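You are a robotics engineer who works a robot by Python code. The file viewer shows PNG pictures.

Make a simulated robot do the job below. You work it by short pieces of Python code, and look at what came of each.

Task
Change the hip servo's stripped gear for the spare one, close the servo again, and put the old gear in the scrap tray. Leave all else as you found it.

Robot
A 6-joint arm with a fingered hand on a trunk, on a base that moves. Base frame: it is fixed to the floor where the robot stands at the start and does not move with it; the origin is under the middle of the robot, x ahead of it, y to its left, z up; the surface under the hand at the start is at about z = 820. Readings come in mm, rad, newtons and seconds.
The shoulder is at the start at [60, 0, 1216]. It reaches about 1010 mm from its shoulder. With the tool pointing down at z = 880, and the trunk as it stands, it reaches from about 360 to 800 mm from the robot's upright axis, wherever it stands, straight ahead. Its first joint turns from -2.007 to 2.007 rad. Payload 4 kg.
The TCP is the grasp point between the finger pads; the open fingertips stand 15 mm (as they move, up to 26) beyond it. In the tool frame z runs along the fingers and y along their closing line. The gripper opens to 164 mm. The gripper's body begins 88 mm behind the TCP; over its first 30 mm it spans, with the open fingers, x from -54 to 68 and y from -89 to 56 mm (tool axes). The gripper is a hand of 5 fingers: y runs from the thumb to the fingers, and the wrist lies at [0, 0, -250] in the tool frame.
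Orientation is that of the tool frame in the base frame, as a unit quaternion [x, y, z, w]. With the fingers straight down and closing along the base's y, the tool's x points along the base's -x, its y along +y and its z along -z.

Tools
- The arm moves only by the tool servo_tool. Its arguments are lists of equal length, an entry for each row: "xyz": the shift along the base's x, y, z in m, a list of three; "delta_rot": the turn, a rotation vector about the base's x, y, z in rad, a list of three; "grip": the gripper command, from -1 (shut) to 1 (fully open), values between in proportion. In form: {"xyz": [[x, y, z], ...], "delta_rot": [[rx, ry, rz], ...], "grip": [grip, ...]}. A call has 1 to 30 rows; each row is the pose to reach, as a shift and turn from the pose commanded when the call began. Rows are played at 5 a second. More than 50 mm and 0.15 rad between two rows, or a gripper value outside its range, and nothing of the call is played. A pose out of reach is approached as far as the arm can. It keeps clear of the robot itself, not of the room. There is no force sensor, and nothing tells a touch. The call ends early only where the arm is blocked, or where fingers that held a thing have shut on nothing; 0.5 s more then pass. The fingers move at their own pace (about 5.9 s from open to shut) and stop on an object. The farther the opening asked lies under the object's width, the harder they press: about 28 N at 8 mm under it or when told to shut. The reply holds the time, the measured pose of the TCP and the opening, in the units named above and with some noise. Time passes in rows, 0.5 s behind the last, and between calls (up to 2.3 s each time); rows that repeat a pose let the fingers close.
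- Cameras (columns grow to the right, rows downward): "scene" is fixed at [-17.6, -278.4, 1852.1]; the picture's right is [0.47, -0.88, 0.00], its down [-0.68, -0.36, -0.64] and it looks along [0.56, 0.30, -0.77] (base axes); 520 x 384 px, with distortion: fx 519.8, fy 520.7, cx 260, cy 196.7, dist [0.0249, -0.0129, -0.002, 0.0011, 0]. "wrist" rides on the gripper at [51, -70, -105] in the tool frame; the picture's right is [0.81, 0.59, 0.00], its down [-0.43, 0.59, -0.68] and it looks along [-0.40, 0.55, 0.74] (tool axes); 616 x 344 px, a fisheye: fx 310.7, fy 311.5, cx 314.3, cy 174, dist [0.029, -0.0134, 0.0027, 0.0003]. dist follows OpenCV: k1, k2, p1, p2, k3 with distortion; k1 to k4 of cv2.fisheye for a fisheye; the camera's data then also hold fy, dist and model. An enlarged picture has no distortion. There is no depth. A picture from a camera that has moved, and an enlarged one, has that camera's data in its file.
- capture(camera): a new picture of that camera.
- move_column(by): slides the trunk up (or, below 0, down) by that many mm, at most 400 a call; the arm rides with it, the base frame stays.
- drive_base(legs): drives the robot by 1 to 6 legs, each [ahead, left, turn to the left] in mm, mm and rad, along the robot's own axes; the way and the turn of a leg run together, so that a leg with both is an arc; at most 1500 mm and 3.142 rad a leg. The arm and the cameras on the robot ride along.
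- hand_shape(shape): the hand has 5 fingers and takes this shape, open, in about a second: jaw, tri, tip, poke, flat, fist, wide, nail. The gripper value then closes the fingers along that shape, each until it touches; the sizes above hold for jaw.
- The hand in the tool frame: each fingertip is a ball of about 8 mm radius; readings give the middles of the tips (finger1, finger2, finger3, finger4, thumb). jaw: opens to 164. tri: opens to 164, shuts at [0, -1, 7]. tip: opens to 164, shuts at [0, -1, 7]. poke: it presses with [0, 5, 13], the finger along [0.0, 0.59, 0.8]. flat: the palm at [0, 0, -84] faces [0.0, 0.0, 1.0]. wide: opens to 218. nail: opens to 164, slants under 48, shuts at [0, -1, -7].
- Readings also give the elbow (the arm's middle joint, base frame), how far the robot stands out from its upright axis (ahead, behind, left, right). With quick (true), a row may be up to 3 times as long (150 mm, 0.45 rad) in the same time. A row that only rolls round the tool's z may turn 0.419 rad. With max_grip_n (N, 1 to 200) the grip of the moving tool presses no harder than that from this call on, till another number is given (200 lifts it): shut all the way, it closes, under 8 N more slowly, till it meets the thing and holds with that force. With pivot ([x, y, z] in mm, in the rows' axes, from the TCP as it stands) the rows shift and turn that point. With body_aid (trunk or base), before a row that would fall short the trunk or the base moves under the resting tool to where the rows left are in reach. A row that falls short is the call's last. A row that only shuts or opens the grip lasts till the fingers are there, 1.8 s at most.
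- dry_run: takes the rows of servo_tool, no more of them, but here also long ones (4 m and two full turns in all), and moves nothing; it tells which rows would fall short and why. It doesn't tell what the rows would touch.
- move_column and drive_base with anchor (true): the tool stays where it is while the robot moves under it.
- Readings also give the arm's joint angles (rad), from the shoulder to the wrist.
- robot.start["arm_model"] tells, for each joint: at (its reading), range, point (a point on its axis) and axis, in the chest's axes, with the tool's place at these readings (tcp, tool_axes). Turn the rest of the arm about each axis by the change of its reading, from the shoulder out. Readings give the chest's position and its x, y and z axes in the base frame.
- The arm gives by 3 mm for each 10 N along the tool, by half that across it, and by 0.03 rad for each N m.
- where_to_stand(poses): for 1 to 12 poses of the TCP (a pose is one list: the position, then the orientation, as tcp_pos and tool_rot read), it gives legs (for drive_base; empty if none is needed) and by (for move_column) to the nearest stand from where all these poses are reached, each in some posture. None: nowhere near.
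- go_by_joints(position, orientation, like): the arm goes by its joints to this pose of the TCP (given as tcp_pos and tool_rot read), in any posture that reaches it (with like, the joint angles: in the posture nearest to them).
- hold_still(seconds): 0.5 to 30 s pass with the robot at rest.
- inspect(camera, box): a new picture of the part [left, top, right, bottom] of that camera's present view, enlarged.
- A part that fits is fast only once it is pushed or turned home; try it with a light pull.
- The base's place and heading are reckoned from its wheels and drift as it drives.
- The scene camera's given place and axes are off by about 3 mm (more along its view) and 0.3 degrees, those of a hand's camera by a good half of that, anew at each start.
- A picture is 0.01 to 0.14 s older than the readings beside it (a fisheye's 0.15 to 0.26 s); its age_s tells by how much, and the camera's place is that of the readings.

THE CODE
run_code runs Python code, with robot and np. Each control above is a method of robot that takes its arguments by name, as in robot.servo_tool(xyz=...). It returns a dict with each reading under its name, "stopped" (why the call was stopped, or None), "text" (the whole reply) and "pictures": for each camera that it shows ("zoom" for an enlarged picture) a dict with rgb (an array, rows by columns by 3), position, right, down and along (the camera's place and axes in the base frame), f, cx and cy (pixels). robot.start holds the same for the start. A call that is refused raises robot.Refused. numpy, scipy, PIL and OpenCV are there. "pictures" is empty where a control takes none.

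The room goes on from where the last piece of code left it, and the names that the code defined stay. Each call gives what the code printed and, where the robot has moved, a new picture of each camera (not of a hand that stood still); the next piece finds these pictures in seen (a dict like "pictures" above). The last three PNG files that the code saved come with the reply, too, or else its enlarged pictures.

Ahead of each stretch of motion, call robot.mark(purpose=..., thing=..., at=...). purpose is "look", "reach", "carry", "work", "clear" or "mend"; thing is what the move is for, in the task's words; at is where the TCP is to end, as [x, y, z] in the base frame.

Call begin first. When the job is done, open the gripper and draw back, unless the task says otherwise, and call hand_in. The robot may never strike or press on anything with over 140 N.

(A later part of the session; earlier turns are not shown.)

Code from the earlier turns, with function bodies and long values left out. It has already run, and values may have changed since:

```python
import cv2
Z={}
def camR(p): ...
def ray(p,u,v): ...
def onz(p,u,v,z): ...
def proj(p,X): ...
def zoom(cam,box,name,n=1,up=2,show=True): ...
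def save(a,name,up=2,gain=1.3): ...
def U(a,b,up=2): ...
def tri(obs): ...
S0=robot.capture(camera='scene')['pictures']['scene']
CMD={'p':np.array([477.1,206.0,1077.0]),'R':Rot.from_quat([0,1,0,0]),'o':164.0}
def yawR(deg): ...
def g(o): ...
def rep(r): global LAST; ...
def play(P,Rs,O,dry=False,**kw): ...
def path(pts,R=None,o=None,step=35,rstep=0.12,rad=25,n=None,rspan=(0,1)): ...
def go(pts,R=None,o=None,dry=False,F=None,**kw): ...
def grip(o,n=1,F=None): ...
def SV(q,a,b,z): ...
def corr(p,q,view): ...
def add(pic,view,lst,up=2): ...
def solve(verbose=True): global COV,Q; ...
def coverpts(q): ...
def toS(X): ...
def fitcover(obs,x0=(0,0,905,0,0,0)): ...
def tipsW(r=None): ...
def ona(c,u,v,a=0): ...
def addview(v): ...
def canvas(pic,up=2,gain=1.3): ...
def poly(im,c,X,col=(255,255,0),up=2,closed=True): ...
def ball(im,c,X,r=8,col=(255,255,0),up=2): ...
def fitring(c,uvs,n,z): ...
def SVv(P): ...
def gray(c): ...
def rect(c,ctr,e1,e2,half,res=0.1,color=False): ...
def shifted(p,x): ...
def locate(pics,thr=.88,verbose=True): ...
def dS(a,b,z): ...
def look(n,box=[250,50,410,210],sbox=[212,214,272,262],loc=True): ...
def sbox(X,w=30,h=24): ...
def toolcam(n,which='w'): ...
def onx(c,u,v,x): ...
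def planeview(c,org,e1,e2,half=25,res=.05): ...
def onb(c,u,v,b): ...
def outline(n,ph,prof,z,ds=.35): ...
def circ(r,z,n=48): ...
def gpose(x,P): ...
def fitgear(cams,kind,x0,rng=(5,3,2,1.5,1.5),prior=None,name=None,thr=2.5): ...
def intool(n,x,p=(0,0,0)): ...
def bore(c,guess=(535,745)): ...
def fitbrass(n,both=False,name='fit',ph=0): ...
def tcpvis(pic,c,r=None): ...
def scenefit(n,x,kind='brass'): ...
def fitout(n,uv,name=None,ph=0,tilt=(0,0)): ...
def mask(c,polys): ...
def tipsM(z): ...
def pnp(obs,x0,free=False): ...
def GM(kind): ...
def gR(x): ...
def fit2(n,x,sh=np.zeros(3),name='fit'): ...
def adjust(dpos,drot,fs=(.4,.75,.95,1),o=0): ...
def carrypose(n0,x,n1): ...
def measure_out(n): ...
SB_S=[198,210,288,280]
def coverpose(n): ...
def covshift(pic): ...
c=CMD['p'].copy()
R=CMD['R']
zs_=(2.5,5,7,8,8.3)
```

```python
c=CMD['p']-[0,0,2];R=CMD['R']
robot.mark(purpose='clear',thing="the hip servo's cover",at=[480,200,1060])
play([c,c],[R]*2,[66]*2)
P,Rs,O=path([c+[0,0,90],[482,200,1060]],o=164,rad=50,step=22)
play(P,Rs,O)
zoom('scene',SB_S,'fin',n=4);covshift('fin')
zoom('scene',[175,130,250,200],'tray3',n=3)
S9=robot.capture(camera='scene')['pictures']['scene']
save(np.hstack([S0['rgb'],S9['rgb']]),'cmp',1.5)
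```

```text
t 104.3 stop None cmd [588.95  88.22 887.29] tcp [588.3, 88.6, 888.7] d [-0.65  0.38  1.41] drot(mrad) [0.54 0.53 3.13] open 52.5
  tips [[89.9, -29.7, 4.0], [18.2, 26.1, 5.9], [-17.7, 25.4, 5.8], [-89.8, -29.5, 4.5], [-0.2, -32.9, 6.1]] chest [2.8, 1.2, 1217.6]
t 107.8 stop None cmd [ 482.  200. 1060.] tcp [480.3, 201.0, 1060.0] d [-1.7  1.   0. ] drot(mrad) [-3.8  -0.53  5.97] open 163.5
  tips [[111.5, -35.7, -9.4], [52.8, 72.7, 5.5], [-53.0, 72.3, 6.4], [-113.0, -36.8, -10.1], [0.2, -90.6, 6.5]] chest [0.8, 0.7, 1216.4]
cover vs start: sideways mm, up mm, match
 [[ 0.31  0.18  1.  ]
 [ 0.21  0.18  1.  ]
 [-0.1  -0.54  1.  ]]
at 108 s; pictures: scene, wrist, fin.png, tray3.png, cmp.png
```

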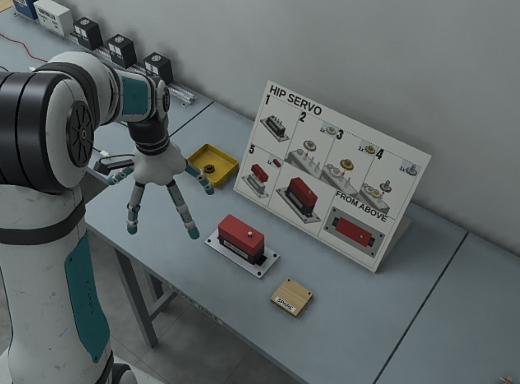

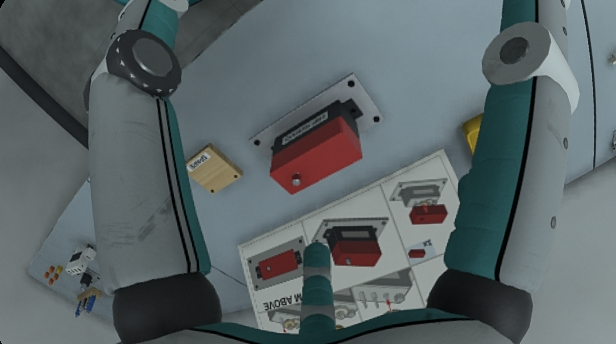

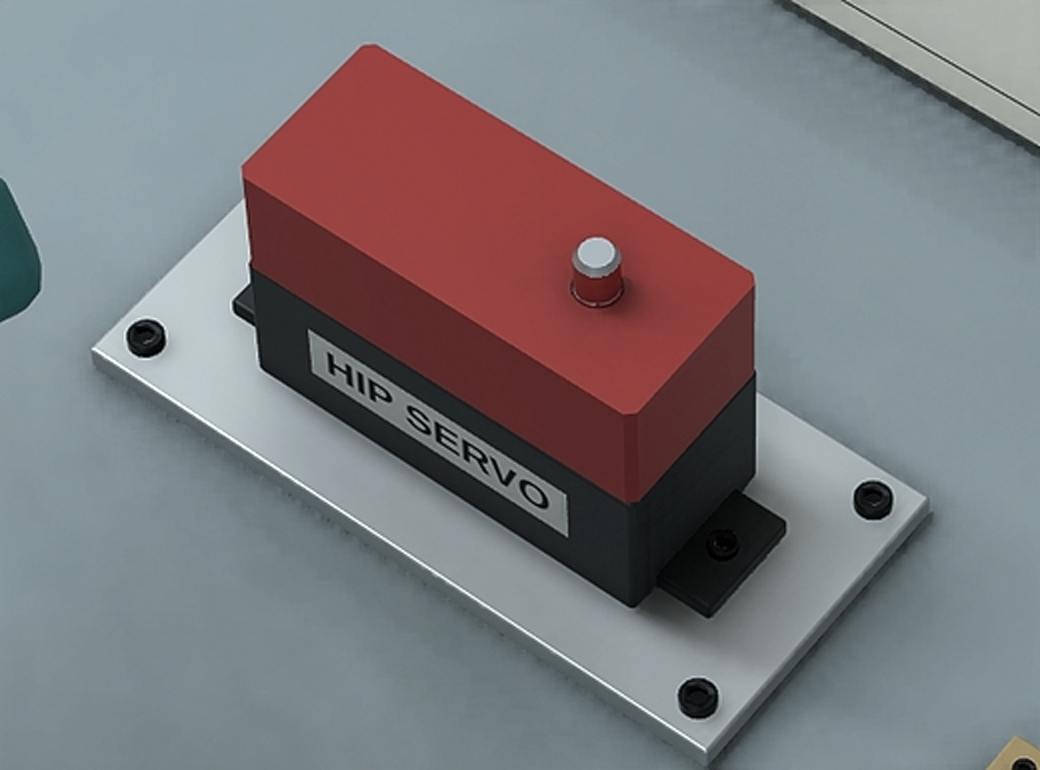

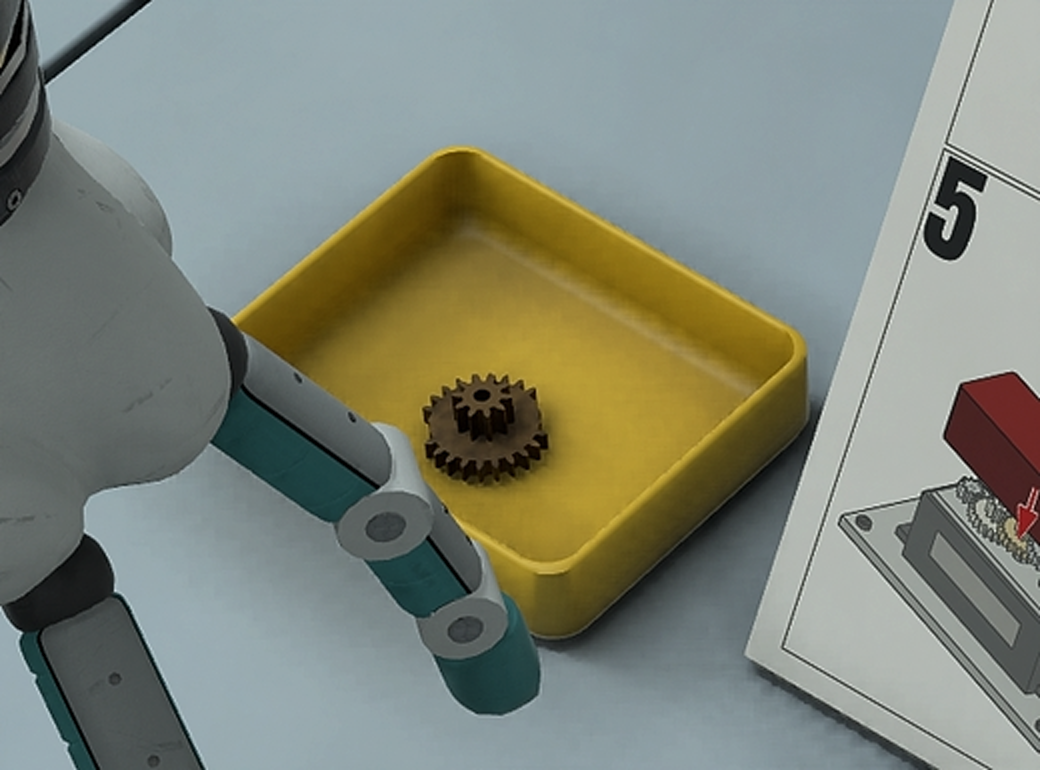

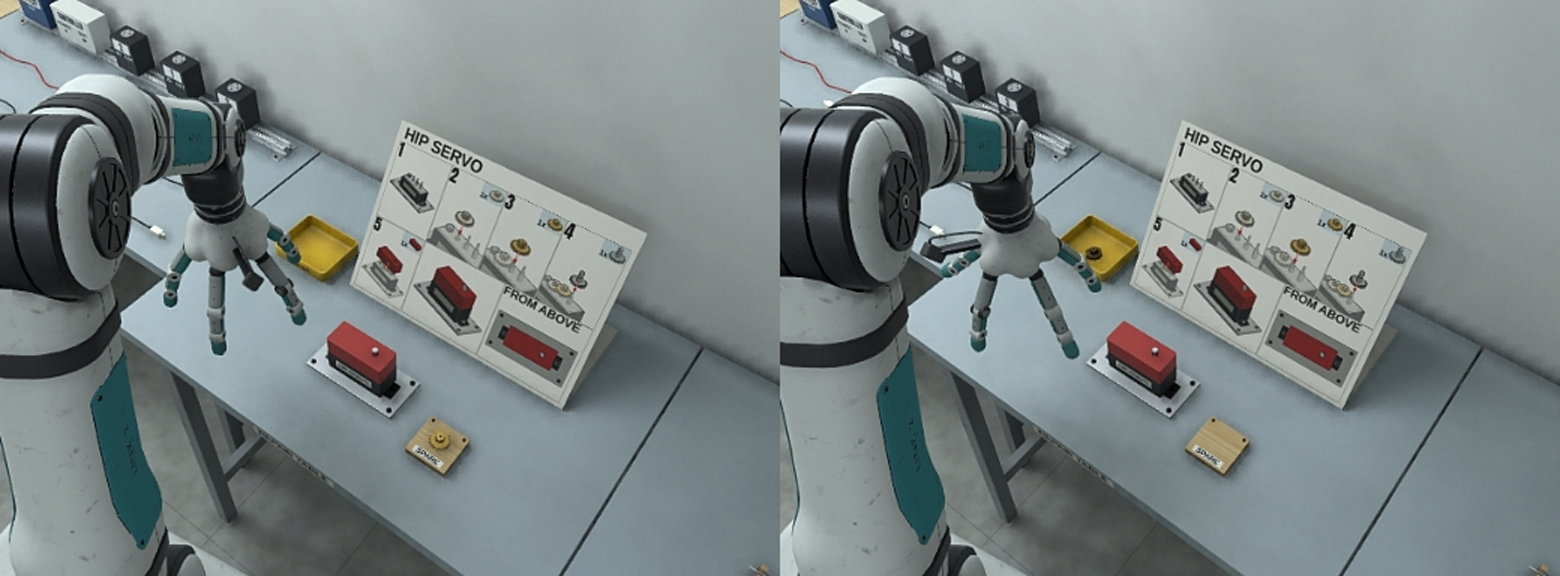

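Request:
hand_in()

```text
Handed in.
```

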